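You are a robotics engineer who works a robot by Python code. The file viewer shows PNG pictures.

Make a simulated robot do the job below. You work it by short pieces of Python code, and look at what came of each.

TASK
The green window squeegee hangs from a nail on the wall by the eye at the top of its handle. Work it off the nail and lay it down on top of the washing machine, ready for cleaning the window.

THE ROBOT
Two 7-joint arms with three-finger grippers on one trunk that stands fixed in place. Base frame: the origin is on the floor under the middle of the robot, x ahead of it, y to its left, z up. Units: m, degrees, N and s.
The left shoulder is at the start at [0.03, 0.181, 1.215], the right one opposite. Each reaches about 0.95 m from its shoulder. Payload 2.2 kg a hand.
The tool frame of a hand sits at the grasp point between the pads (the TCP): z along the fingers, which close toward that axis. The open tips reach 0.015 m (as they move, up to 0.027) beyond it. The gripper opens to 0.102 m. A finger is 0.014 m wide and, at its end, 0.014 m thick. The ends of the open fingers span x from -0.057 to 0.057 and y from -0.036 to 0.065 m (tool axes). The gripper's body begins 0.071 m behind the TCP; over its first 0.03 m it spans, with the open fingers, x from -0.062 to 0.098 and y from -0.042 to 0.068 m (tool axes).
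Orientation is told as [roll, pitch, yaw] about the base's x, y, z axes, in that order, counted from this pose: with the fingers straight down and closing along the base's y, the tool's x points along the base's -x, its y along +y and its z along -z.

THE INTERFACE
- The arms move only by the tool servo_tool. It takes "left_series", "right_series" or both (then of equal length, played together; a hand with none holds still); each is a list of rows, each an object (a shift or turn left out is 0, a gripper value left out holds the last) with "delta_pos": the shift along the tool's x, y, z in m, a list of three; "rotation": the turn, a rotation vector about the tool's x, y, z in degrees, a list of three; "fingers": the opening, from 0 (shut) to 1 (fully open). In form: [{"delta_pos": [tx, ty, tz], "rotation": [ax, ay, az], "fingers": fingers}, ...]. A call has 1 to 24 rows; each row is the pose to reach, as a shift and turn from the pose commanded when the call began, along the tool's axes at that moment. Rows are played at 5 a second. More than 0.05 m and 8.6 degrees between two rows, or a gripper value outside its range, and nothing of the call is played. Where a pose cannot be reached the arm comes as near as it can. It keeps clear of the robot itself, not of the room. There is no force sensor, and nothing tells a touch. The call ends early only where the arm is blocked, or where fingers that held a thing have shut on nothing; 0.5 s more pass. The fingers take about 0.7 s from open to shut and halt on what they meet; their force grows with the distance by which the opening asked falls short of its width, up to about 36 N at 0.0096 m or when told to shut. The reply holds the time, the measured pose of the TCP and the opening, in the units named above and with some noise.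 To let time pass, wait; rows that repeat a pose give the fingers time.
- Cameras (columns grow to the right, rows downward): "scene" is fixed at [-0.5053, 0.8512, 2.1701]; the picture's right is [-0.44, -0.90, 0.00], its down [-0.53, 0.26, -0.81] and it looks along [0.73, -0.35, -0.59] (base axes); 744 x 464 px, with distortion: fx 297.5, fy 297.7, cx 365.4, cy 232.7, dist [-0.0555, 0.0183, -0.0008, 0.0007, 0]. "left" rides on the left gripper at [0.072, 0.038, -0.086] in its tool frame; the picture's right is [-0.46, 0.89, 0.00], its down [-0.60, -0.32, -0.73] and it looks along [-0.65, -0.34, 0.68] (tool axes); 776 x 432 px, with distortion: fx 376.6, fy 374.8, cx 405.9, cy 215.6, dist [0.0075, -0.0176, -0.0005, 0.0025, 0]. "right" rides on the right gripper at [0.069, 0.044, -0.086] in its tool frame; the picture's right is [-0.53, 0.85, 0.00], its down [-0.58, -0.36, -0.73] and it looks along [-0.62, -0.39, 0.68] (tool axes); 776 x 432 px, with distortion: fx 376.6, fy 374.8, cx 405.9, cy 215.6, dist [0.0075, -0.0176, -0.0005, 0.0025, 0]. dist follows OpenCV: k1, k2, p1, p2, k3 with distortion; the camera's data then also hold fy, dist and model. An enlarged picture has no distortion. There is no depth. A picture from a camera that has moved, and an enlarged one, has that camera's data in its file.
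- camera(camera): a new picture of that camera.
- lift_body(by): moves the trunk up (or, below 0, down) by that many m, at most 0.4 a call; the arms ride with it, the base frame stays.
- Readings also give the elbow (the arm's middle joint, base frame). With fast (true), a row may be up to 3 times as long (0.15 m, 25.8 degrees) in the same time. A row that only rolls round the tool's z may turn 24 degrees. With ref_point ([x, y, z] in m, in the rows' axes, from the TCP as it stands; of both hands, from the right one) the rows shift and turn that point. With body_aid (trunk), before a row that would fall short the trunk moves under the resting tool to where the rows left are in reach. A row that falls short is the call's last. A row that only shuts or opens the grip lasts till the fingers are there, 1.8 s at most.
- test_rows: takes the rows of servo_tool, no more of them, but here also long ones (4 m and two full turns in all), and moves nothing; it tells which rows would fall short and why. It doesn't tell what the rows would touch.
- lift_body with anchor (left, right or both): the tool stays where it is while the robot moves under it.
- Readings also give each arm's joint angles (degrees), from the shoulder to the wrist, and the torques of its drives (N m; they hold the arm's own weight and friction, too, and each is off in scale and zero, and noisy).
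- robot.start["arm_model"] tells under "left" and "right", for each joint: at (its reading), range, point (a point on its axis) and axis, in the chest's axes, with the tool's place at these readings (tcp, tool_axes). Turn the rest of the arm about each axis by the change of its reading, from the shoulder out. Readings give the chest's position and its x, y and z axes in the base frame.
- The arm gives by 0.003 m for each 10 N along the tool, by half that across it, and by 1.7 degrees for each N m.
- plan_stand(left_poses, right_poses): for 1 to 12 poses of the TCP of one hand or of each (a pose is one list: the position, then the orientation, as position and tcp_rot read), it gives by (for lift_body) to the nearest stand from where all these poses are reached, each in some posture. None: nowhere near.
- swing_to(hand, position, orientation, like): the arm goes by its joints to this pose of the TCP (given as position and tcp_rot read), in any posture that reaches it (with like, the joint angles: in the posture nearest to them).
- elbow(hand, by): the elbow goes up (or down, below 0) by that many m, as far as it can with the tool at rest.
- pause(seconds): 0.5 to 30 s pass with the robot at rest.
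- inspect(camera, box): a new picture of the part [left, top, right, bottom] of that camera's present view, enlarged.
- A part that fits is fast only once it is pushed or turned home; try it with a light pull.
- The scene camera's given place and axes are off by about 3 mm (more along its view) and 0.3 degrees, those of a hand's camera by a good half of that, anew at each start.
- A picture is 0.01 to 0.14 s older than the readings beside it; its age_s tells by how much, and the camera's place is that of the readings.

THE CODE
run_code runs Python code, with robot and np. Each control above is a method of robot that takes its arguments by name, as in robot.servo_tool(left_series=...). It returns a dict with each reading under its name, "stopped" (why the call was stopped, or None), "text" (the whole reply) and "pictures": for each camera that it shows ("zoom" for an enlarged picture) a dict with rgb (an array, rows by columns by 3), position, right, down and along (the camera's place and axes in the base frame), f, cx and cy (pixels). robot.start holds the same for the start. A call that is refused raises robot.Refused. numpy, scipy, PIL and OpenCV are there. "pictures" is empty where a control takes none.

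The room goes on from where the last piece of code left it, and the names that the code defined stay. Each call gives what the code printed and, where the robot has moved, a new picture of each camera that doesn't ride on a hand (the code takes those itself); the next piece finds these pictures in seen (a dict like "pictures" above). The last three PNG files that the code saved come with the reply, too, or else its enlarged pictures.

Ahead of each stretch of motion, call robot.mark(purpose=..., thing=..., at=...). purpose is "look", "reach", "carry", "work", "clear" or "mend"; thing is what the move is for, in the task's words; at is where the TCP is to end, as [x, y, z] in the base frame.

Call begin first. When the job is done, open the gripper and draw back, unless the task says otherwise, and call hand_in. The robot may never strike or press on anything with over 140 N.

Request:
begin()

```text
The code runs in /workdir/runs/start0.
clock: 0.0
left_position: [0.4311, 0.1809, 1.5106]
left_tcp_rot: [0.0, 0.1, 0.0]
left_width: 0.1
left_joint angles: [-24.5, 16.0, -8.3, 65.7, -20.0, 113.7, 17.6]
left_joint torques: [-4.28, -10.33, -9.18, -6.55, 0.01, 0.06, 0.03]
left_elbow: [0.1329, 0.2606, 1.5711]
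right_position: [0.554, -0.1812, 1.2472]
right_tcp_rot: [0.0, 0.2, 0.0]
right_width: 0.0994
right_joint angles: [-9.8, 16.8, 15.7, 75.3, -20.3, 76.4, 15.4]
right_joint torques: [-6.34, -16.44, -15.98, -8.64, 0.13, 0.32, -0.08]
right_elbow: [0.2138, -0.2596, 1.5251]
trunk travel left (down, up): [-0.299, 0.241]
chest position: [0.0031, -0.0006, 1.2129]
chest axes: [[1.0, 0.0, -0.0028], [0.0, 1.0, 0.0], [0.0028, 0.0, 1.0]]
at 0 s; pictures: scene
```

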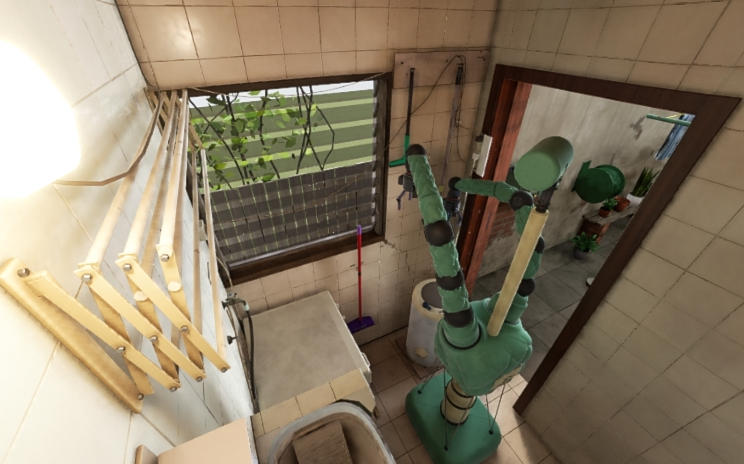

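```python
from PIL import Image
import json
print(robot.start.keys())
print(json.dumps(robot.start['arm_model'],default=lambda o:np.asarray(o).tolist()))
def save(p,name,s=1):
    im=Image.fromarray(np.asarray(p['rgb']).astype(np.uint8))
    if s!=1: im=im.resize((int(im.width*s),int(im.height*s)),Image.LANCZOS)
    im.save(name)
def meta(p): return {k:(v if k!='rgb' else np.asarray(v).shape) for k,v in p.items()}
z1=robot.inspect(camera='scene',box=[360,40,500,200])['pictures']['zoom']; print(meta(z1)); save(z1,'z1.png')
l=robot.camera(camera='left')['pictures']['left']; print(meta(l)); save(l,'l.png')
r=robot.camera(camera='right')['pictures']['right']; print(meta(r)); save(r,'r.png')
```

```text
dict_keys(['stopped', 'text', 'clock', 'left_position', 'left_tcp_rot', 'left_width', 'left_joint angles', 'left_joint torques', 'left_elbow', 'right_position', 'right_tcp_rot', 'right_width', 'right_joint angles', 'right_joint torques', 'right_elbow', 'trunk travel left (down, up)', 'chest position', 'chest axes', 'pictures', 'arm_model'])
{"left": {"at": [-24.55, 16.05, -8.28, 65.68, -19.98, 113.74, 17.56], "range": [[-129.0, 129.0], [-84.0, 118.0], [-26.0, 95.0], [2.0, 147.0], [-164.0, 164.0], [-115.0, 115.0], [-172.0, 172.0]], "point": [[0.027, 0.1238, -0.1559], [0.0266, 0.1812, 0.0014], [0.0731, 0.2227, 0.1779], [0.1299, 0.26, 0.3565], [0.2163, 0.2462, 0.4341], [0.4209, 0.1812, 0.5297], [0.4213, 0.1812, 0.4597]], "axis": [[-0.0026, 0.3429, 0.9394], [0.4163, 0.8545, -0.3107], [0.4163, 0.8545, -0.3107], [0.4163, 0.8545, -0.3107], [-0.8708, 0.2764, -0.4066], [0.3018, 0.9534, 0.0016], [-0.0047, -0.0002, 1.0]], "slides": [false, false, false, false, false, false, false], "tcp": [0.422, 0.1812, 0.3012], "tool_axes": [[-1.0, 0.0001, -0.0047], [0.0001, 1.0, 0.0002], [0.0047, 0.0002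, -1.0]]}, "right": {"at": [-9.82, 16.82, 15.71, 75.35, -20.35, 76.44, 15.37], "range": [[-129.0, 129.0], [-84.0, 118.0], [-26.0, 95.0], [2.0, 147.0], [-164.0, 164.0], [-115.0, 115.0], [-172.0, 172.0]], "point": [[0.027, -0.1238, -0.1559], [0.0266, -0.1813, 0.0014], [0.0795, -0.234, 0.1731], [0.2099, -0.2598, 0.3102], [0.3251, -0.2419, 0.3195], [0.5456, -0.1813, 0.2654], [0.5459, -0.1813, 0.1954]], "axis": [[0.0026, 0.3429, -0.9394], [-0.1716, 0.9256, 0.3374], [-0.1716, 0.9256, 0.3374], [-0.1716, 0.9256, 0.3374], [0.9384, 0.2578, -0.2301], [-0.2652, 0.9642, -0.001], [0.0045, 0.0002, -1.0]], "slides": [false, false, false, false, false, false, false], "tcp": [0.5466, -0.1812, 0.0369], "tool_axes": [[-1.0, -0.0001, -0.0045], [-0.0001, 1.0, 0.0002], [0.0045, 0.0002, -1.0]]}}
{'position': array([-0.5053,  0.8512,  2.1701]), 'right': array([-0.4385, -0.8987,  0.    ]), 'down': array([-0.5285,  0.2579, -0.8088]), 'along': array([ 0.7269, -0.3547, -0.588 ]), 'f': 832.6, 'cx': 186.5, 'cy': 553.3, 'age_s': 0.064, 'rgb': (462, 744, 3)}
{'position': array([0.3577, 0.2202, 1.5971]), 'right': array([ 4.657e-01,  8.849e-01, -1.000e-04]), 'down': array([ 0.6039, -0.3178,  0.731 ]), 'along': array([ 0.6469, -0.3405, -0.6823]), 'f': 376.6, 'cx': 405.9, 'cy': 215.6, 'fy': 374.8, 'dist': array([ 0.0075, -0.0176, -0.0005,  0.0025,  0.    ]), 'model': 'radial', 'age_s': 0.036, 'rgb': (432, 776, 3)}
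{'position': array([ 0.4858, -0.1383,  1.3322]), 'right': array([ 0.5334,  0.8459, -0.001 ]), 'down': array([ 0.578 , -0.3636,  0.7305]), 'along': array([ 0.6175, -0.3901, -0.683 ]), 'f': 376.6, 'cx': 405.9, 'cy': 215.6, 'fy': 374.8, 'dist': array([ 0.0075, -0.0176, -0.0005,  0.0025,  0.    ]), 'model': 'radial', 'age_s': 0.02, 'rgb': (432, 776, 3)}
at 0 s; pictures: z1.png, l.png, r.png
```

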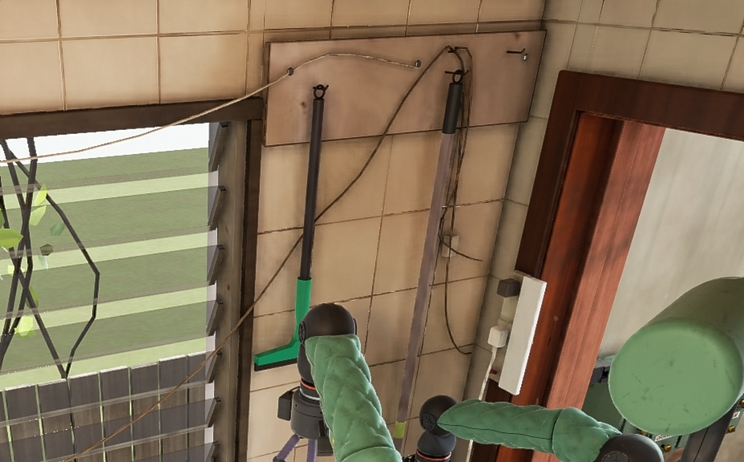

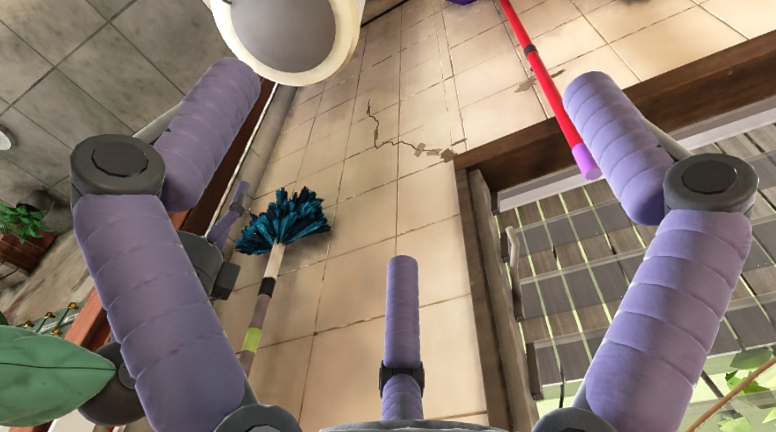

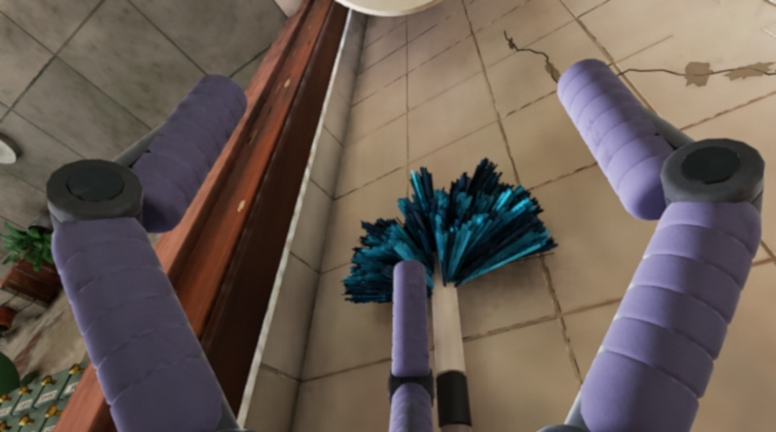

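```python
z2=robot.inspect(camera='scene',box=[396,54,436,90])['pictures']['zoom']; print(meta(z2)); save(z2,'z2.png')
z3=robot.inspect(camera='scene',box=[375,120,455,185])['pictures']['zoom']; print(meta(z3)); save(z3,'z3.png')
z4=robot.inspect(camera='scene',box=[210,260,410,440])['pictures']['zoom']; print(meta(z4)); save(z4,'z4.png')
sc=robot.start['pictures']['scene']; print(meta(sc))
```

```text
{'position': array([-0.5053,  0.8512,  2.1701]), 'right': array([-0.4385, -0.8987,  0.    ]), 'down': array([-0.5285,  0.2579, -0.8088]), 'along': array([ 0.7269, -0.3547, -0.588 ]), 'f': 3638.5, 'cx': -256.7, 'cy': 2225.5, 'age_s': 0.064, 'rgb': (462, 744, 3)}
{'position': array([-0.5053,  0.8512,  2.1701]), 'right': array([-0.4385, -0.8987,  0.    ]), 'down': array([-0.5285,  0.2579, -0.8088]), 'along': array([ 0.7269, -0.3547, -0.588 ]), 'f': 2079.8, 'cx': 21.9, 'cy': 795.4, 'age_s': 0.064, 'rgb': (462, 744, 3)}
{'position': array([-0.5053,  0.8512,  2.1701]), 'right': array([-0.4385, -0.8987,  0.    ]), 'down': array([-0.5285,  0.2579, -0.8088]), 'along': array([ 0.7269, -0.3547, -0.588 ]), 'f': 732.7, 'cx': 514.2, 'cy': -67.4, 'age_s': 0.064, 'rgb': (462, 744, 3)}
{'position': array([-0.5053,  0.8512,  2.1701]), 'right': array([-0.4385, -0.8987,  0.    ]), 'down': array([-0.5285,  0.2579, -0.8088]), 'along': array([ 0.7269, -0.3547, -0.588 ]), 'f': 297.5, 'cx': 365.4, 'cy': 232.7, 'fy': 297.7, 'dist': array([-0.0555,  0.0183, -0.0008,  0.0007,  0.    ]), 'model': 'radial', 'age_s': 0.064, 'rgb': (464, 744, 3)}
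at 0 s; pictures: z2.png, z3.png, z4.png
```

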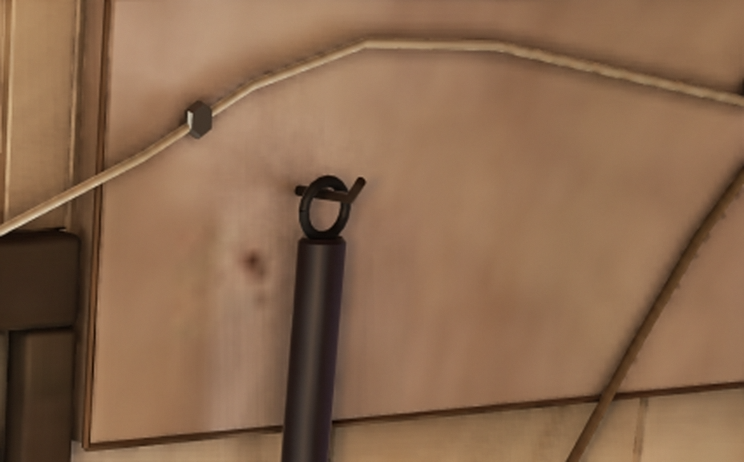

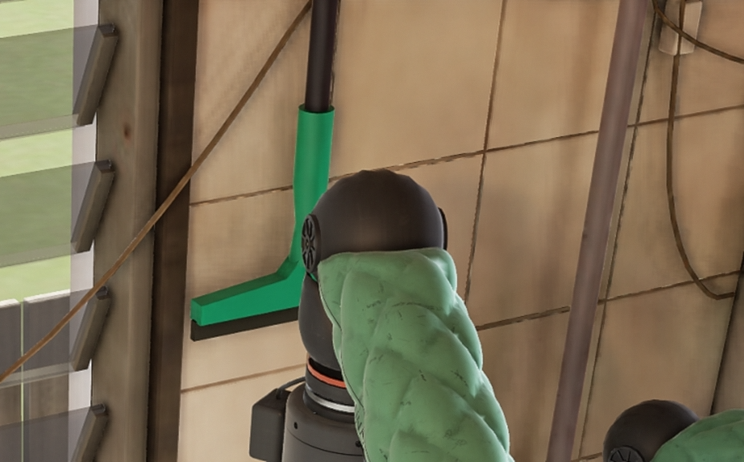

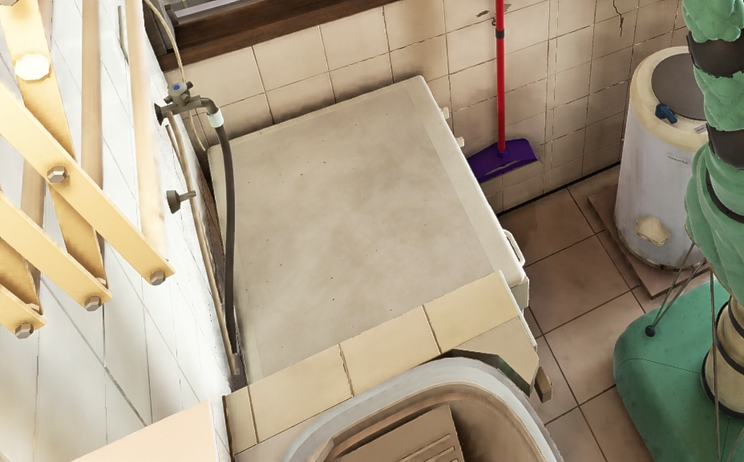

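```python
import cv2
from scipy.spatial.transform import Rotation as Rot
def ray(p,u,v):
    if 'dist' in p and p.get('dist') is not None:
        K=np.array([[p['f'],0,p['cx']],[0,p.get('fy',p['f']),p['cy']],[0,0,1]])
        x,y=cv2.undistortPointsIter(np.array([[[u,v]]],float),K,np.asarray(p['dist'],float),None,None,(3,100,1e-9))[0,0]
    else:
        x=(u-p['cx'])/p['f']; y=(v-p['cy'])/p.get('fy',p['f'])
    d=np.asarray(p['right'])*x+np.asarray(p['down'])*y+np.asarray(p['along'])
    return np.asarray(p['position'],float),d/np.linalg.norm(d)
def proj(p,X):
    d=np.asarray(X,float)-p['position']
    c=np.array([d@p['right'],d@p['down'],d@p['along']])
    if p.get('dist') is not None:
        K=np.array([[p['f'],0,p['cx']],[0,p.get('fy',p['f']),p['cy']],[0,0,1]])
        return cv2.projectPoints(c[None],np.zeros(3),np.zeros(3),K,np.asarray(p['dist'],float))[0][0,0]
    return np.array([p['cx']+p['f']*c[0]/c[2],p['cy']+p['f']*c[1]/c[2]])
def tri(*rs):
    A=np.zeros((3,3));b=np.zeros(3)
    for o,d in rs:
        M=np.eye(3)-np.outer(d,d);A+=M;b+=M@o
    X=np.linalg.solve(A,b)
    return X,[float(np.linalg.norm(np.cross(X-o,d))) for o,d in rs]
def hit(r,ax,val):
    o,d=r; return o+d*(val-o[ax])/d[ax]
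np.set_printoptions(precision=4,suppress=True)
z5=robot.inspect(camera='scene',box=[340,205,440,285])['pictures']['zoom']; save(z5,'z5.png',1.5)
z6=robot.inspect(camera='left',box=[320,40,640,240])['pictures']['zoom']; save(z6,'z6.png',1.5)
z7=robot.inspect(camera='right',box=[456,0,776,200])['pictures']['zoom']; save(z7,'z7.png',1.5)
print(meta(z5),meta(z6),meta(z7))
```

```text
{'position': array([-0.5053,  0.8512,  2.1701]), 'right': array([-0.4385, -0.8987,  0.    ]), 'down': array([-0.5285,  0.2579, -0.8088]), 'along': array([ 0.7269, -0.3547, -0.588 ]), 'f': 1711.1, 'cx': 229.8, 'cy': 159.7, 'age_s': 0.064, 'rgb': (462, 744, 3)} {'position': array([0.3577, 0.2202, 1.5971]), 'right': array([ 0.4657,  0.8849, -0.0001]), 'down': array([ 0.6039, -0.3178,  0.731 ]), 'along': array([ 0.6469, -0.3405, -0.6823]), 'f': 817.0, 'cx': 228.5, 'cy': 382.7, 'age_s': 0.036, 'rgb': (436, 776, 3)} {'position': array([ 0.4858, -0.1383,  1.3322]), 'right': array([ 0.5334,  0.8459, -0.001 ]), 'down': array([ 0.578 , -0.3636,  0.7305]), 'along': array([ 0.6175, -0.3901, -0.683 ]), 'f': 804.1, 'cx': -65.2, 'cy': 469.2, 'age_s': 0.02, 'rgb': (436, 776, 3)}
at 0 s; pictures: z5.png, z6.png, z7.png
```

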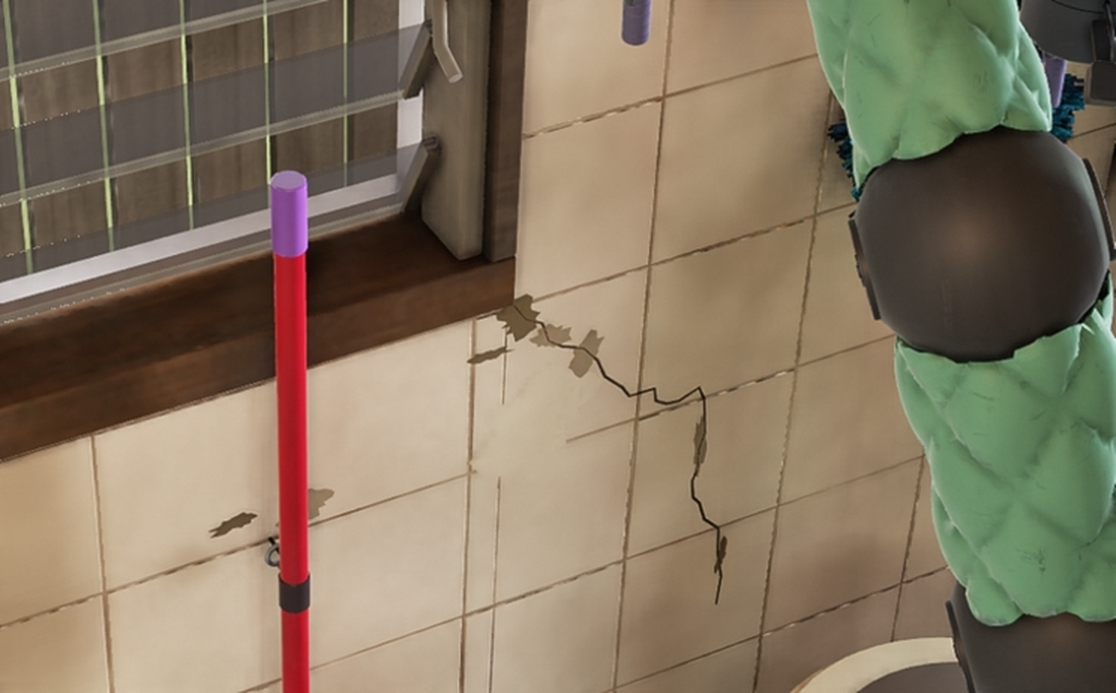

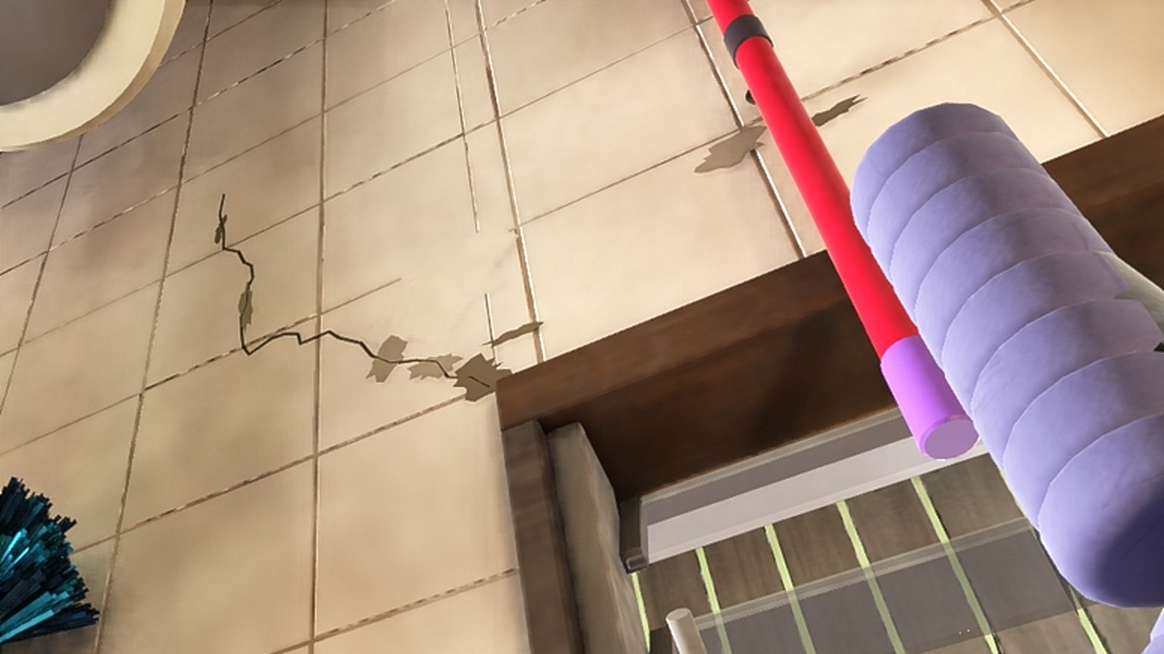

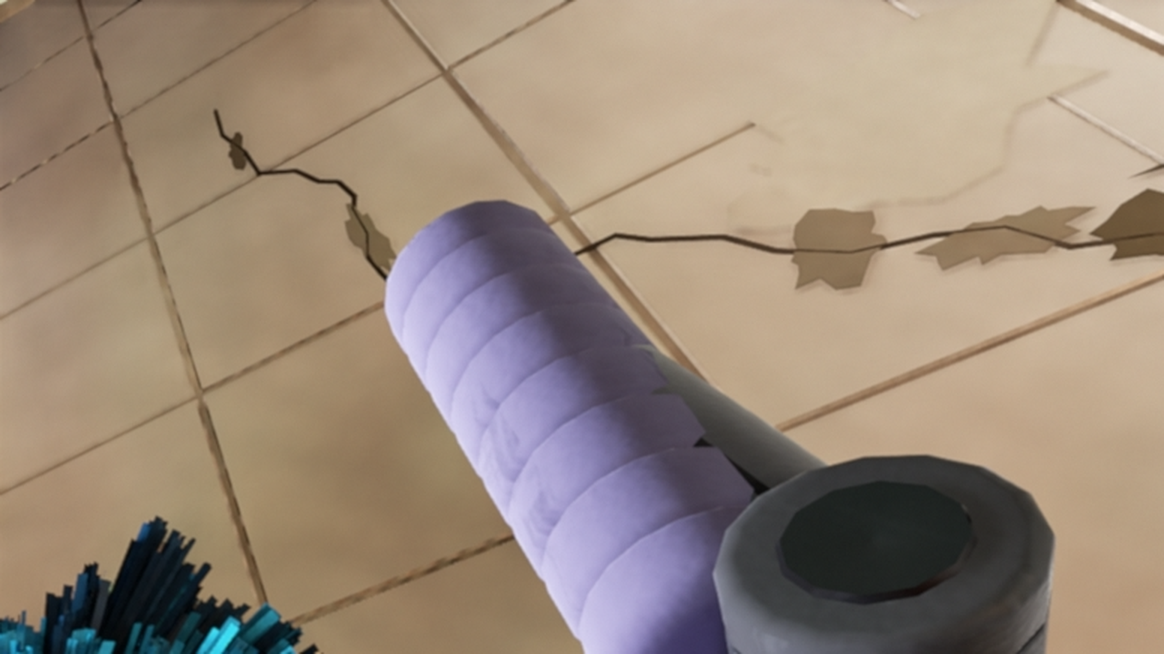

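```python
def R_(p,u,v,s=1.5): return ray(p,(u+.5)/s-.5,(v+.5)/s-.5)
print('crack end',tri(R_(z5,717,603),R_(z6,224,194),R_(z7,216,110)))
print('crack kink',tri(R_(z5,700,388),R_(z6,248,353)))
print('grout end',tri(R_(z5,567,441),R_(z6,401,279),R_(z7,753,124)))
print('tile',tri(R_(z5,796,368),R_(z6,143,391),R_(z7,200,395)))
print('tile2',tri(R_(z5,649,265),R_(z6,316,456)))
print('tile3',tri(R_(z5,663,98),R_(z6,312,641)))
print('spot',tri(R_(z5,210,535),R_(z6,864,98)))
print('mop top',tri(R_(z5,289,180),R_(z6,948,438)))
print('win corner',tri(R_(z5,93,436),R_(z6,1106,135)))
for xw in (0.72,0.75,0.78,0.8):
    print(xw,'nail root',hit(ray(z2,297,190),0,xw),'ring',hit(ray(z2,325,207),0,xw-0.02),'green top',hit(ray(z3,317,108),0,xw-.02),'blade end',hit(ray(z3,192,340),0,xw-.02))
```

```text
crack end (array([ 0.802 , -0.135 ,  0.6193]), [0.008438218928794993, 0.0028562871429954613, 0.006109686547592117])
crack kink (array([ 0.8065, -0.1004,  0.8636]), [0.004935531458952577, 0.004935531458952577])
grout end (array([0.7985, 0.0295, 0.8697]), [0.009019983087224659, 0.0036238987474700693, 0.005968048522330139])
tile (array([ 0.8032, -0.1882,  0.8612]), [0.008548051121252738, 0.002157297738734043, 0.006854876393579614])
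tile2 (array([ 0.8072, -0.0414,  1.0064]), [0.005194798099613836, 0.005194798099613938])
tile3 (array([ 0.8072, -0.0412,  1.1589]), [0.005494275325244784, 0.005494275325244367])
spot (array([0.7948, 0.3323, 0.8937]), [0.006765586953622919, 0.006765586953622698])
mop top (array([0.747 , 0.283 , 1.2238]), [0.004565540319061574, 0.0045655403190612955])
win corner (array([0.7914, 0.4153, 1.0211]), [0.004799773277188026, 0.004799773277188177])
0.72 nail root [0.72   0.0362 1.9964] ring [0.7    0.0374 1.9934] green top [0.7    0.0363 1.7096] blade end [0.7    0.1271 1.5562]
0.75 nail root [0.75   0.0163 1.9921] ring [0.73   0.0171 1.989 ] green top [0.73   0.0161 1.6981] blade end [0.73   0.1091 1.5409]
0.78 nail root [ 0.78   -0.0037  1.9879] ring [ 0.76   -0.0032  1.9846] green top [ 0.76   -0.0042  1.6867] blade end [0.76   0.0911 1.5257]
0.8 nail root [ 0.8   -0.017  1.985] ring [ 0.78   -0.0167  1.9816] green top [ 0.78   -0.0177  1.679 ] blade end [0.78   0.079  1.5155]
at 0 s; pictures: none, as the robot has not moved
```

```python
def crop(p,box,name,s=4,gamma=1.0):
    a=np.asarray(p['rgb']).astype(float)/255
    im=Image.fromarray((a**gamma*255).astype(np.uint8)).crop(box)
    im.resize((im.width*s,im.height*s),Image.BICUBIC).save(name)
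crop(z2,(270,150,400,270),'c1.png',7,0.6)
for h in (0.8,0.85,0.9,0.95):
    print(h,[hit(ray(z4,*q),2,h)[:2] for q in [(207,148),(421,76),(525,280),(250,384),(497,271)]])
print('floor/wall',[hit(ray(z4,*q),2,0) for q in [(500,214),(618,163)]])
# cord: plane from the scene camera, ray from left camera
o,d1=ray(z1,75,458);_,d2=ray(z1,190,378);n=np.cross(d1,d2)
for q in [(700,425),(740,387),(772,362)]:
    ol,dl=ray(l,*q); X=ol+dl*((o-ol)@n)/(dl@n); print('cord',X,proj(z1,X))
for zz in (1.70,1.74,1.78):
    print(zz,robot.plan_stand(left_poses=[[0.75,0,zz,0,-90,0],[0.75,0,zz+.03,0,-90,0],[0.62,0,zz,0,-90,0],[0.42,0.65,0.88,0,0,45]])['text'])
z8=robot.inspect(camera='scene',box=[0,60,400,464])['pictures']['zoom']; save(z8,'z8.png',1.5)
z9=robot.inspect(camera='scene',box=[385,85,440,150])['pictures']['zoom']; save(z9,'z9.png',1.5)
```

```text
0.8 [array([0.748 , 1.0137]), array([0.7417, 0.5025]), array([0.1573, 0.5047]), array([0.2003, 1.0129]), array([0.1973, 0.5456])]
0.85 [array([0.7023, 1.0077]), array([0.6962, 0.5153]), array([0.1332, 0.5174]), array([0.1745, 1.007 ]), array([0.1717, 0.5567])]
0.9 [array([0.6565, 1.0018]), array([0.6507, 0.528 ]), array([0.109, 0.53 ]), array([0.1488, 1.0011]), array([0.146 , 0.5679])]
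0.95 [array([0.6108, 0.9959]), array([0.6052, 0.5407]), array([0.0848, 0.5427]), array([0.123 , 0.9952]), array([0.1204, 0.579 ])]
floor/wall [array([0.7805, 0.2759, 0.    ]), array([ 0.7792, -0.1817,  0.    ])]
cord [0.761  0.2719 1.516 ] [167.3827 393.6884]
cord [0.7688 0.3125 1.491 ] [145.5585 408.871 ]
cord [0.7695 0.3429 1.4761] [130.3313 419.4643]
1.7 by: 0.2
1.74 by: 0.2
1.78 by: 0.2
at 0 s; pictures: scene, c1.png, z8.png, z9.png
```

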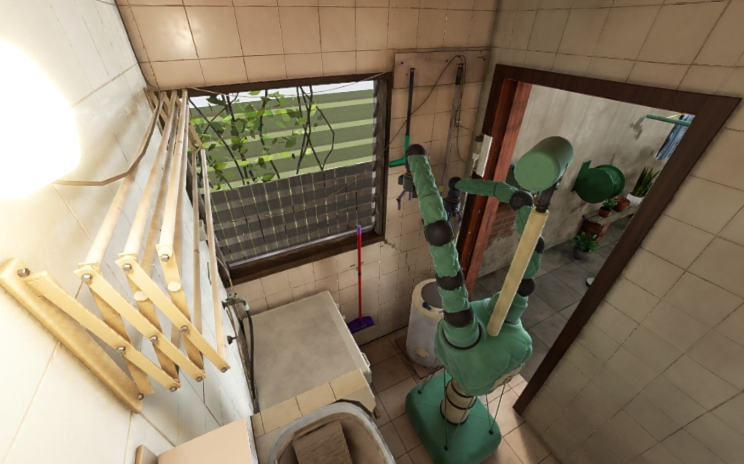

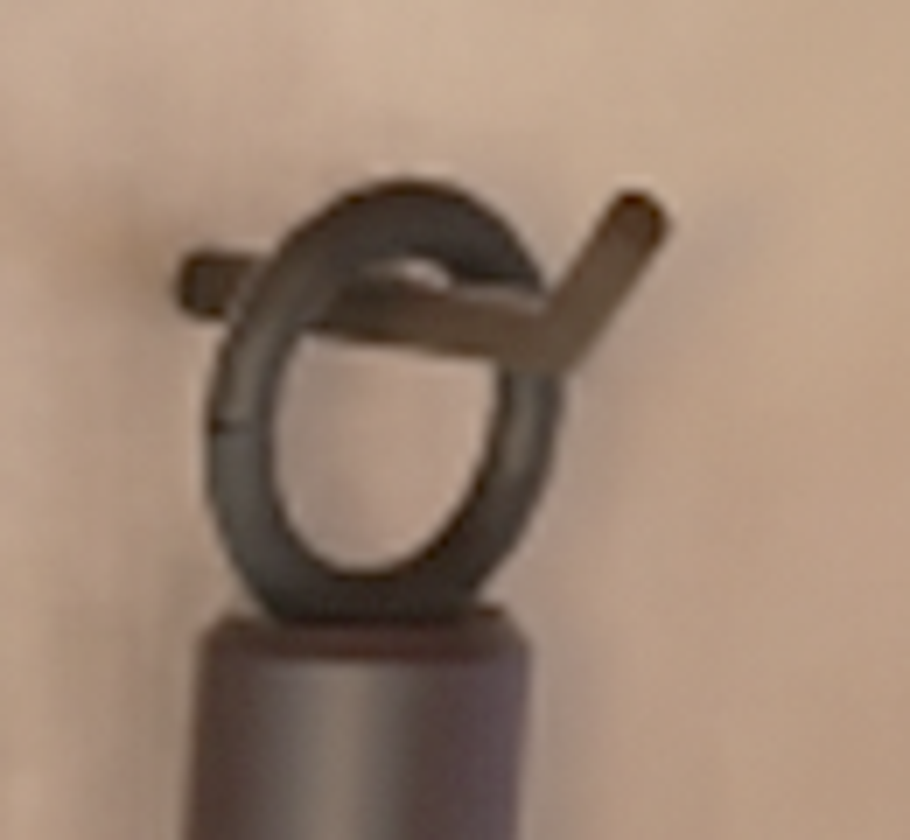

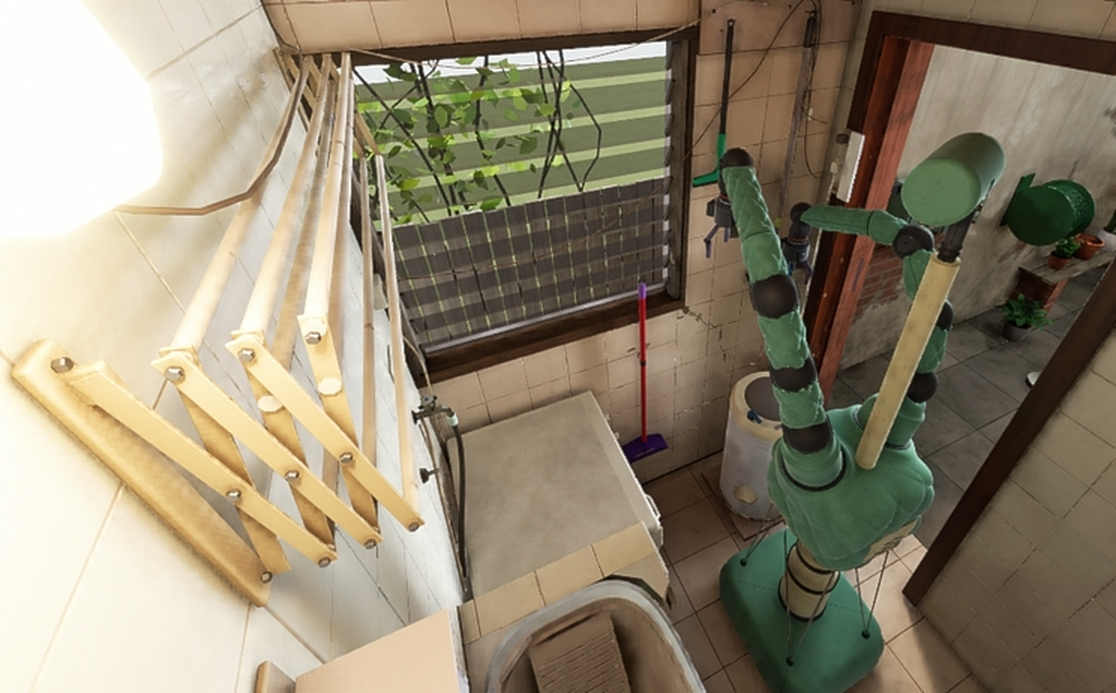

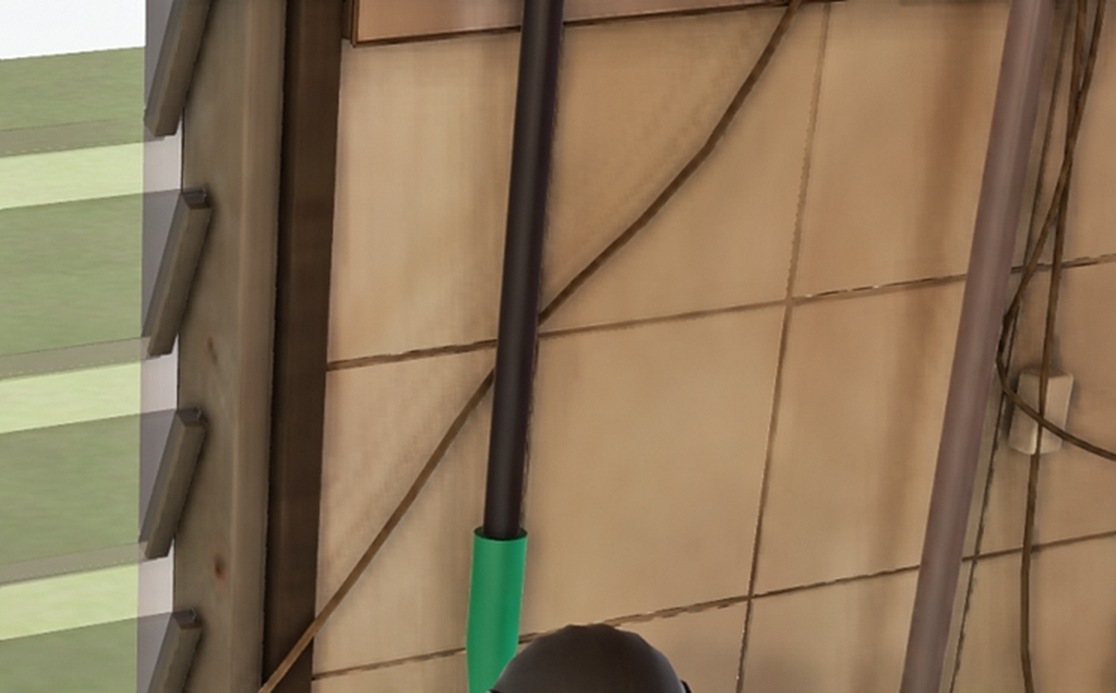

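```python
from scipy.spatial.transform import Slerp
R0=np.diag([-1.,1,-1])
def Rof(rpy): return Rot.from_euler('xyz',rpy,degrees=True).as_matrix()@R0
def rows_to(P0,Rc,poses,fing=None):
    rows=[]
    for i,(p,Rm) in enumerate(poses):
        row={'delta_pos':(Rc.T@(np.asarray(p)-P0)).tolist(),'rotation':Rot.from_matrix(Rc.T@Rm).as_rotvec(degrees=True).tolist()}
        if fing is not None: row['fingers']=float(fing[i] if np.ndim(fing) else fing)
        rows.append(row)
    return rows
def ease(n,k=0.6):
    t=np.arange(1,n+1)/n
    return (1-k)*t+k*(3*t*t-2*t**3)
def seg(Pa,Ra,Pb,Rb,n,k=0.6):
    s=ease(n,k); sl=Slerp([0,1],Rot.from_matrix([Ra,Rb]))
    return [(np.asarray(Pa)*(1-a)+np.asarray(Pb)*a,sl(min(a,1)).as_matrix()) for a in s]
Pc=np.array(robot.start['left_position']);Rc=Rof([0,0,0])
Rg=Rof([0,-90,0]);print(Rg)
for lift in (0.08,0.12,0.16):
    dz=np.array([0,0,lift])
    ps=seg(Pc,Rc,np.array([0.65,0.01,1.71])-dz,Rg,10,0)+[(np.array([0.75,0,1.71])-dz,Rg),(np.array([0.75,0,1.73])-dz,Rg),(np.array([0.66,0,1.74])-dz,Rg)]
    ps+=seg(ps[-1][0],Rg,np.array([0.45,0.5,1.3])-dz,Rof([0,-55,40]),5,0)
    ps+=seg(*ps[-1],np.array([0.40,0.70,0.86])-dz,Rof([0,0,45]),5,0)
    print(lift,robot.test_rows(left_series=rows_to(Pc,Rc,ps))['text'])
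print('corner',hit(ray(z1,530,120),0,0.79))
```

```text
[[-0.  0.  1.]
 [ 0.  1.  0.]
 [-1.  0. -0.]]
0.08 every row is in reach
0.12 every row is in reach
0.16 every row is in reach
corner [ 0.79   -0.5051  1.9065]
at 0 s; pictures: scene
```

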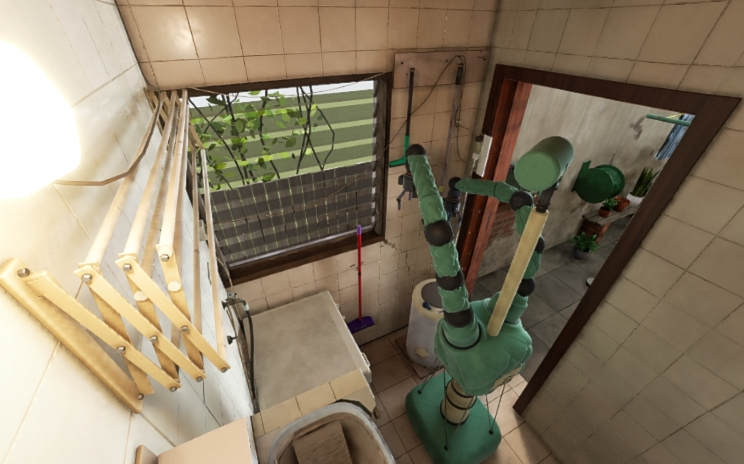

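```python
Ppre=np.array([0.655,0.012,1.705])
robot.mark(purpose='reach',thing='green window squeegee',at=Ppre.tolist())
o=robot.lift_body(by=0.12); print(o['text'])
Pc=np.array(o['left_position']);Rc=Rof(o['left_tcp_rot'])
ps=seg(Pc,Rc,Ppre,Rg,15)
rows=rows_to(Pc,Rc,ps)
t=robot.test_rows(left_series=rows)['text'];print(t)
if 'every row' in t:
    o=robot.servo_tool(left_series=rows);print(o['text'])
    Pc,Rc=Ppre.copy(),Rg.copy()
    l1=robot.camera(camera='left')['pictures']['left'];save(l1,'l1.png',1.5);print(meta(l1))
    s1=robot.inspect(camera='scene',box=[360,50,470,180])['pictures']['zoom'];save(s1,'s1.png',1.5)
```

```text
clock: 1.9
left_position: [0.4297, 0.1811, 1.6287]
left_tcp_rot: [0.0, 0.1, 0.0]
left_width: 0.1
left_joint angles: [-24.5, 14.7, -5.8, 64.8, -19.9, 113.5, 17.6]
left_joint torques: [-4.33, -10.7, -9.05, -6.69, 0.01, 0.21, 0.04]
left_elbow: [0.1332, 0.2627, 1.691]
right_position: [0.5522, -0.1815, 1.3646]
right_tcp_rot: [0.0, 0.3, 0.0]
right_width: 0.0994
right_joint angles: [-9.7, 16.6, 16.2, 75.3, -20.4, 76.3, 15.4]
right_joint torques: [-6.71, -15.94, -16.45, -8.96, 0.15, 0.38, -0.02]
right_elbow: [0.2131, -0.2615, 1.6418]
trunk travel left (down, up): [-0.419, 0.121]
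chest position: [0.0047, -0.0005, 1.3349]
chest axes: [[1.0, 0.0, -0.0027], [0.0, 1.0, 0.0], [0.0027, 0.0, 1.0]]
every row is in reach
clock: 6.3
left_position: [0.6534, 0.0107, 1.7081]
left_tcp_rot: [105.0, -90.0, -104.9]
left_width: 0.1
left_joint angles: [-36.3, 11.0, 10.9, 82.3, -108.7, 38.6, 93.2]
left_joint torques: [-5.16, -13.19, -13.82, -8.73, -0.91, 0.16, -0.03]
left_elbow: [0.1422, 0.2203, 1.6846]
right_position: [0.554, -0.1814, 1.3654]
right_tcp_rot: [0.0, 0.2, 0.0]
right_width: 0.0994
right_joint angles: [-9.9, 16.7, 16.0, 75.1, -20.3, 76.6, 15.4]
right_joint torques: [-6.37, -16.15, -16.0, -8.71, 0.09, 0.31, -0.04]
right_elbow: [0.2131, -0.2615, 1.6418]
left joints allow a turn about the tool's z of: [260.0, -80.0]
trunk travel left (down, up): [-0.419, 0.121]
chest position: [0.0039, -0.001, 1.3337]
chest axes: [[1.0, 0.0, -0.0029], [0.0, 1.0, 0.0004], [0.0029, -0.0004, 1.0]]
{'position': array([0.5674, 0.0493, 1.6359]), 'right': array([-0.001 ,  0.8851,  0.4655]), 'down': array([-0.7312, -0.3182,  0.6034]), 'along': array([ 0.6822, -0.3397,  0.6475]), 'f': 376.6, 'cx': 405.9, 'cy': 215.6, 'fy': 374.8, 'dist': array([ 0.0075, -0.0176, -0.0005,  0.0025,  0.    ]), 'model': 'radial', 'age_s': 0.042, 'rgb': (432, 776, 3)}
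at 6 s; pictures: scene, l1.png, s1.png
```

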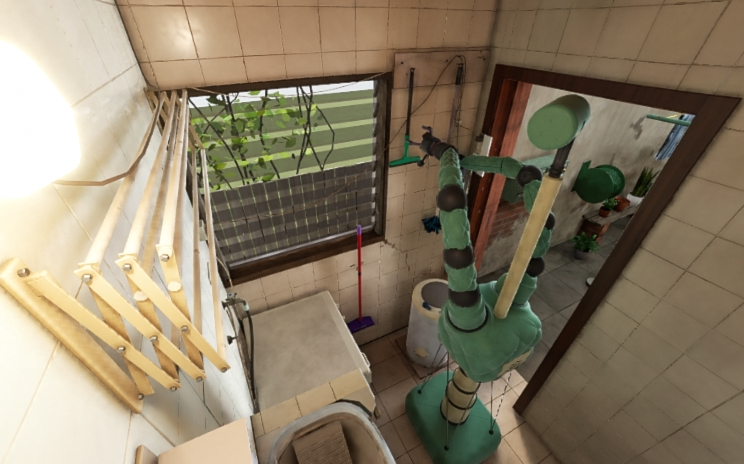

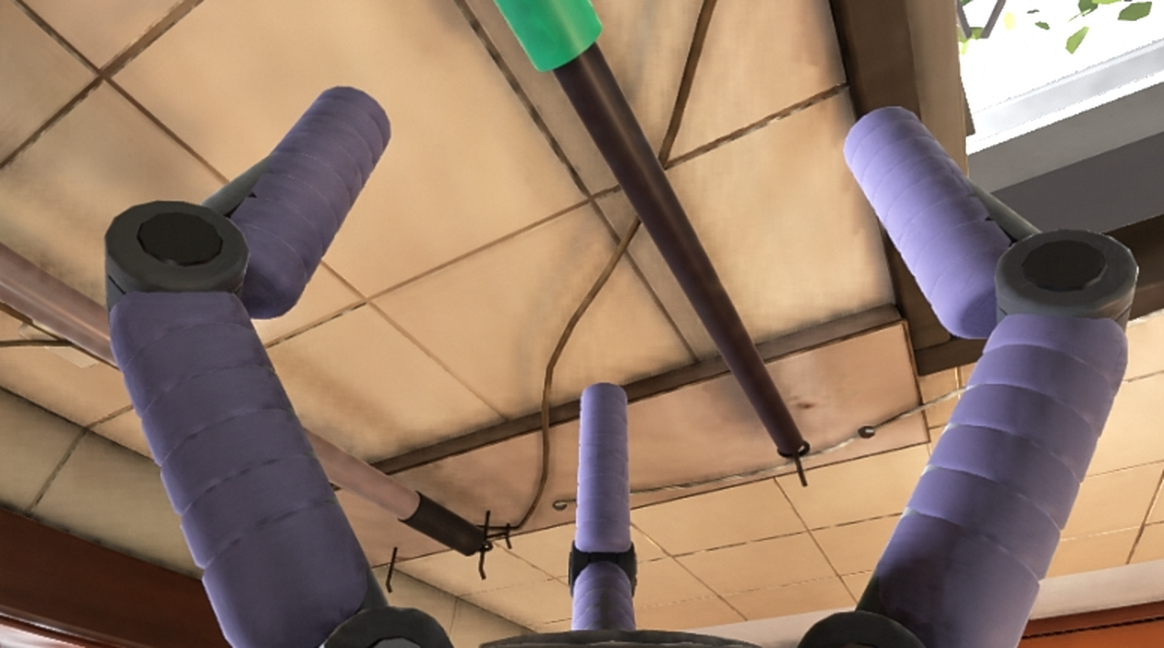

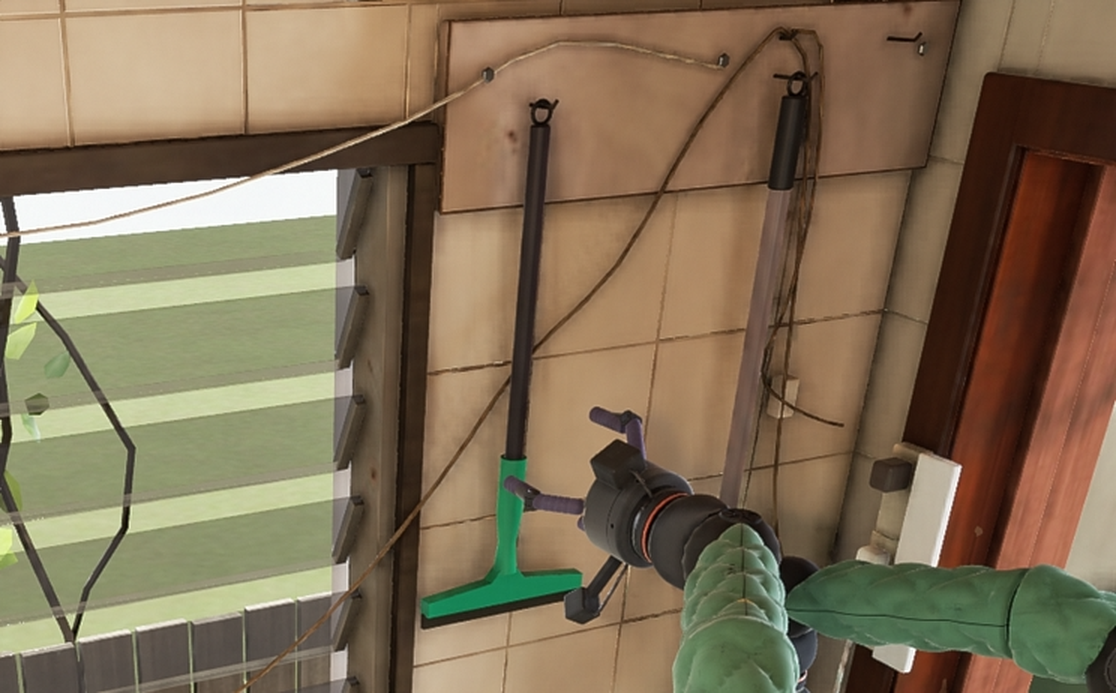

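```python
a1=robot.inspect(camera='left',box=[470,255,630,345])['pictures']['zoom'];save(a1,'a1.png',1.5)
a2=robot.inspect(camera='left',box=[270,0,530,146])['pictures']['zoom'];save(a2,'a2.png',1.5)
a3=robot.inspect(camera='scene',box=[385,118,440,172])['pictures']['zoom'];save(a3,'a3.png',1.5)
print(meta(a1),meta(a2),meta(a3))
```

```text
{'position': array([0.5674, 0.0493, 1.6359]), 'right': array([-0.001 ,  0.8851,  0.4655]), 'down': array([-0.7312, -0.3182,  0.6034]), 'along': array([ 0.6822, -0.3397,  0.6475]), 'f': 1817.5, 'cx': -304.8, 'cy': -190.8, 'age_s': 0.042, 'rgb': (436, 776, 3)} {'position': array([0.5674, 0.0493, 1.6359]), 'right': array([-0.001 ,  0.8851,  0.4655]), 'down': array([-0.7312, -0.3182,  0.6034]), 'along': array([ 0.6822, -0.3397,  0.6475]), 'f': 1115.9, 'cx': 407.1, 'cy': 642.6, 'age_s': 0.042, 'rgb': (436, 776, 3)} {'position': array([-0.5053,  0.8512,  2.1701]), 'right': array([-0.4385, -0.8987,  0.    ]), 'down': array([-0.5285,  0.2579, -0.8088]), 'along': array([ 0.7269, -0.3547, -0.588 ]), 'f': 2499.0, 'cx': -26.9, 'cy': 972.2, 'age_s': 0.103, 'rgb': (462, 744, 3)}
at 6 s; pictures: a1.png, a2.png, a3.png
```

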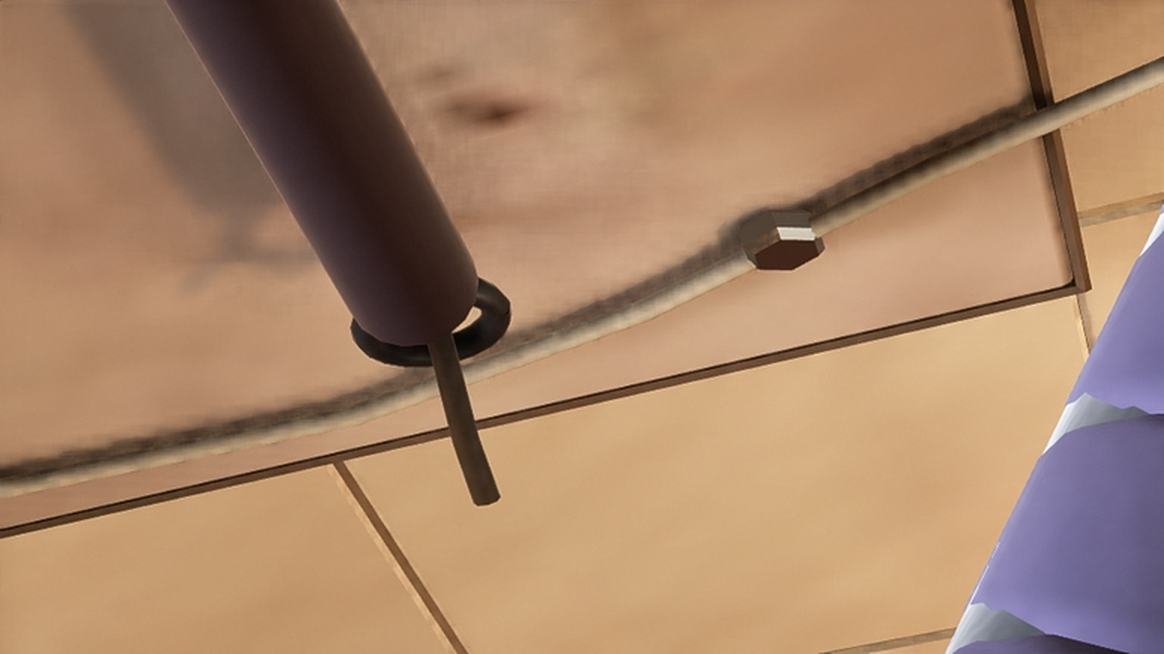

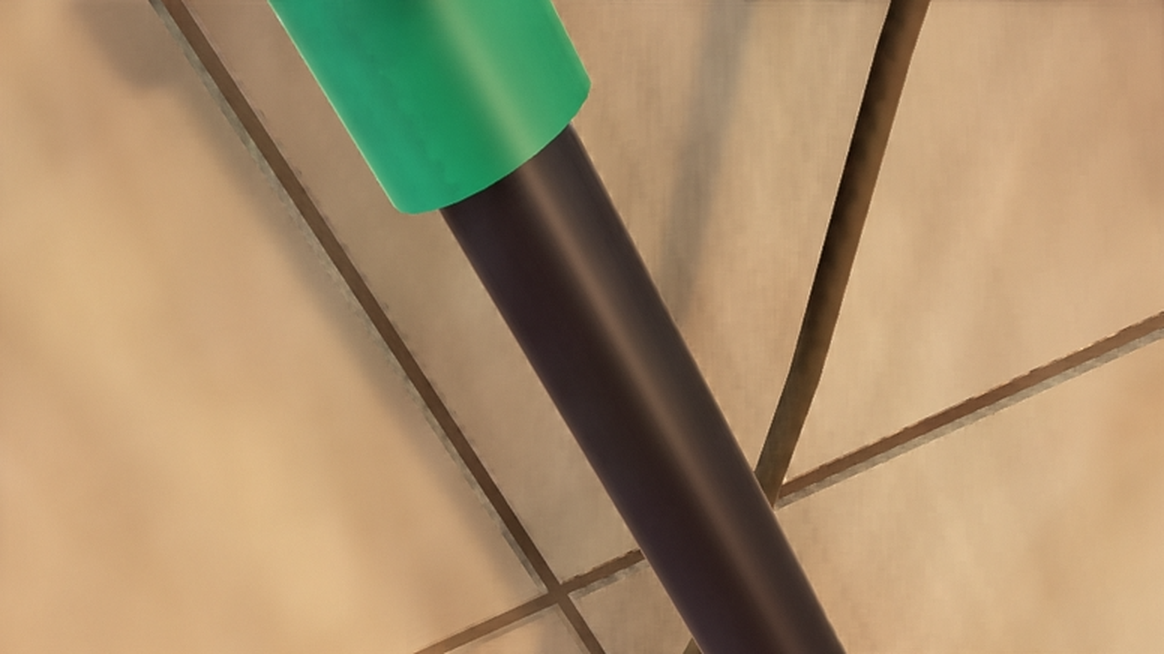

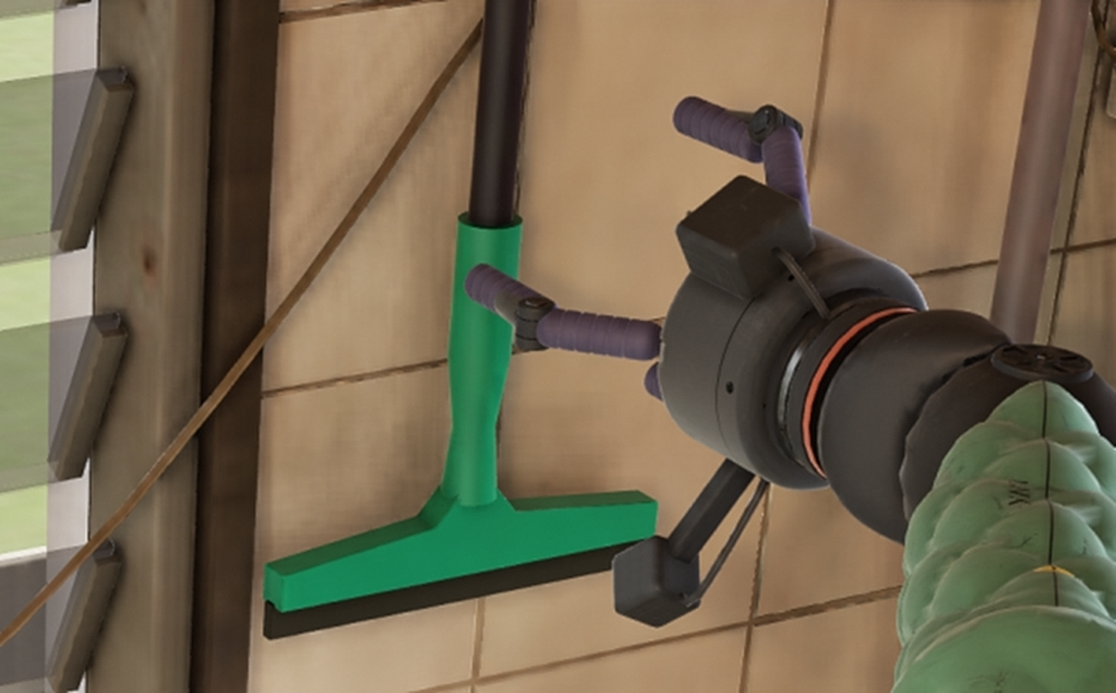

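```python
from scipy.optimize import least_squares
def S(u,v,s=1.5): return ((u+.5)/s-.5,(v+.5)/s-.5)
def C1(u,v): return (270+(u+.5)/7-.5,150+(v+.5)/7-.5)
def corr(p,c):
    B=np.array([p['right'],p['down'],p['along']]).T
    U,_,Vt=np.linalg.svd(B);B=U@Vt
    B2=B@Rot.from_rotvec(c[3:]).as_matrix()
    q=dict(p);q['position']=p['position']+B@c[:3];q['right'],q['down'],q['along']=B2.T
    return q
pts={
'crack':[(0,z5,S(717,603)),(1,z6,S(224,194)),(2,z7,S(216,110))],
'kink':[(0,z5,S(700,388)),(1,z6,S(248,353))],
'grout':[(0,z5,S(567,441)),(1,z6,S(401,279)),(2,z7,S(753,124))],
't1':[(0,z5,S(796,368)),(1,z6,S(143,391)),(2,z7,S(200,395))],
't2':[(0,z5,S(649,265)),(1,z6,S(316,456))],
't3':[(0,z5,S(663,98)),(1,z6,S(312,641))],
'spot':[(0,z5,S(210,535)),(1,z6,S(864,98))],
'mop':[(0,z5,S(289,180)),(1,z6,S(948,438))],
'nailtip':[(0,z2,C1(641,207)),(1,a1,S(487,500))],
'bolt':[(0,z2,(202,120)),(1,a1,S(787,254))],
'bolt2':[(0,s1,S(724,61)),(1,l1,S(560,506))],
'knot':[(0,z2,(251,262)),(1,a1,S(492,112))],
't4':[(0,z9,S(790,299)),(1,l1,S(367,299))],
'boardBL':[(0,z2,(90,443)),(1,l1,S(905,321))],
'boardTL':[(0,s1,S(452,22)),(1,a1,S(1073,283))],
}
P=np.array(o['left_position']);Rm=Rof(o['left_tcp_rot'])
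known=[(P+Rm@[0,0.058,0.015],(0,a3,S(474,282))),(P+Rm@[-0.0502,-0.029,0.015],(0,a3,S(684,114)))]
wallpts=['crack','kink','grout','t1','t2','t3','spot','t4']
def solve():
    names=list(pts)
    X0=np.array([tri(*[ray(p,*uv) for _,p,uv in pts[n]])[0] for n in names])
    def res(x):
        c=x[:18].reshape(3,6);X=x[20:].reshape(-1,3);r=[]
        r+=list(c[0]/[.003,.003,.006,.005,.005,.005])+list(c[1]/([.0018]*3+[.003]*3))+list(c[2]/([.0018]*3+[.003]*3))
        for n,Xi in zip(names,X):
            for k,p,uv in pts[n]:
                r+=list((proj(corr(p,c[k]),Xi)-uv)/np.hypot(1,p['f']*(0.0003 if k==0 else 0.0015)))
            if n in wallpts: r.append((Xi[0]-x[18]-x[19]*Xi[1])/0.0015)
        for Xk,(k,p,uv) in known: r+=list((proj(corr(p,c[k]),Xk)-uv)/(p['f']*0.001))
        return np.array(r)
    s=least_squares(res,np.r_[np.zeros(18),0.8,0,X0.ravel()])
    print('cost',s.cost,len(s.fun),'wall',s.x[18:20]);return s.x[:18].reshape(3,6),dict(zip(names,s.x[20:].reshape(-1,3)))
cc,X=solve();print(cc)
for k,v in X.items():print(k,v)
Z2=corr(z2,cc[0]);A3=corr(a3,cc[0]);A2=corr(a2,cc[1]);A1=corr(a1,cc[1]);Z4=corr(z4,cc[0])
print('green top',tri(ray(A3,*S(490,219)),ray(A2,*S(493,143))))
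print('ring ctr',tri(ray(Z2,*C1(385,410)),ray(A1,*S(430,320))))
yn=X['nailtip'][1]
for n,q in dict(root=(185,282),bend=(552,342),tip=(641,207),ringc=(385,410),in_top=(400,255),in_bot=(365,570),out_top=(405,180),handletop=(365,632)).items(): print(n,hit(ray(Z2,*C1(*q)),1,yn))
```

```text
cost 5.565773331434581 96 wall [ 0.8002 -0.0009]
[[-0.0004 -0.0007  0.0018  0.0053 -0.0031  0.0001]
 [-0.001   0.0018  0.0006 -0.002  -0.0011 -0.0014]
 [-0.0002 -0.0008  0.0001  0.0009 -0.0003 -0.0001]]
crack [ 0.8001 -0.1321  0.634 ]
kink [ 0.8002 -0.0918  0.8849]
grout [0.8    0.0296 0.8757]
t1 [ 0.8007 -0.1845  0.8731]
t2 [ 0.8003 -0.0338  1.0248]
t3 [ 0.8003 -0.0337  1.1742]
spot [0.8    0.3317 0.8982]
mop [0.7562 0.2823 1.224 ]
nailtip [0.7414 0.0007 2.0029]
bolt [0.7762 0.0475 2.0204]
bolt2 [ 0.7779 -0.2014  2.0204]
knot [0.7817 0.0184 1.9729]
t4 [ 0.8005 -0.1855  1.7756]
boardBL [0.7812 0.085  1.9168]
boardTL [0.7823 0.0841 2.0598]
green top (array([0.7614, 0.0017, 1.6963]), [0.0007804754046798164, 0.0007804754046795283])
ring ctr (array([0.7633, 0.0006, 1.9915]), [4.489212454644281e-06, 4.489212454646093e-06])
root [0.783  0.0007 1.9953]
bend [0.7484 0.0007 1.9961]
tip [0.7414 0.0007 2.0029]
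ringc [0.7633 0.0007 1.9915]
in_top [0.763  0.0007 1.9986]
in_bot [0.7639 0.0007 1.984 ]
out_top [0.7631 0.0007 2.002 ]
handletop [0.7635 0.0007 1.9812]
at 6 s; pictures: none, as the robot has not moved
```

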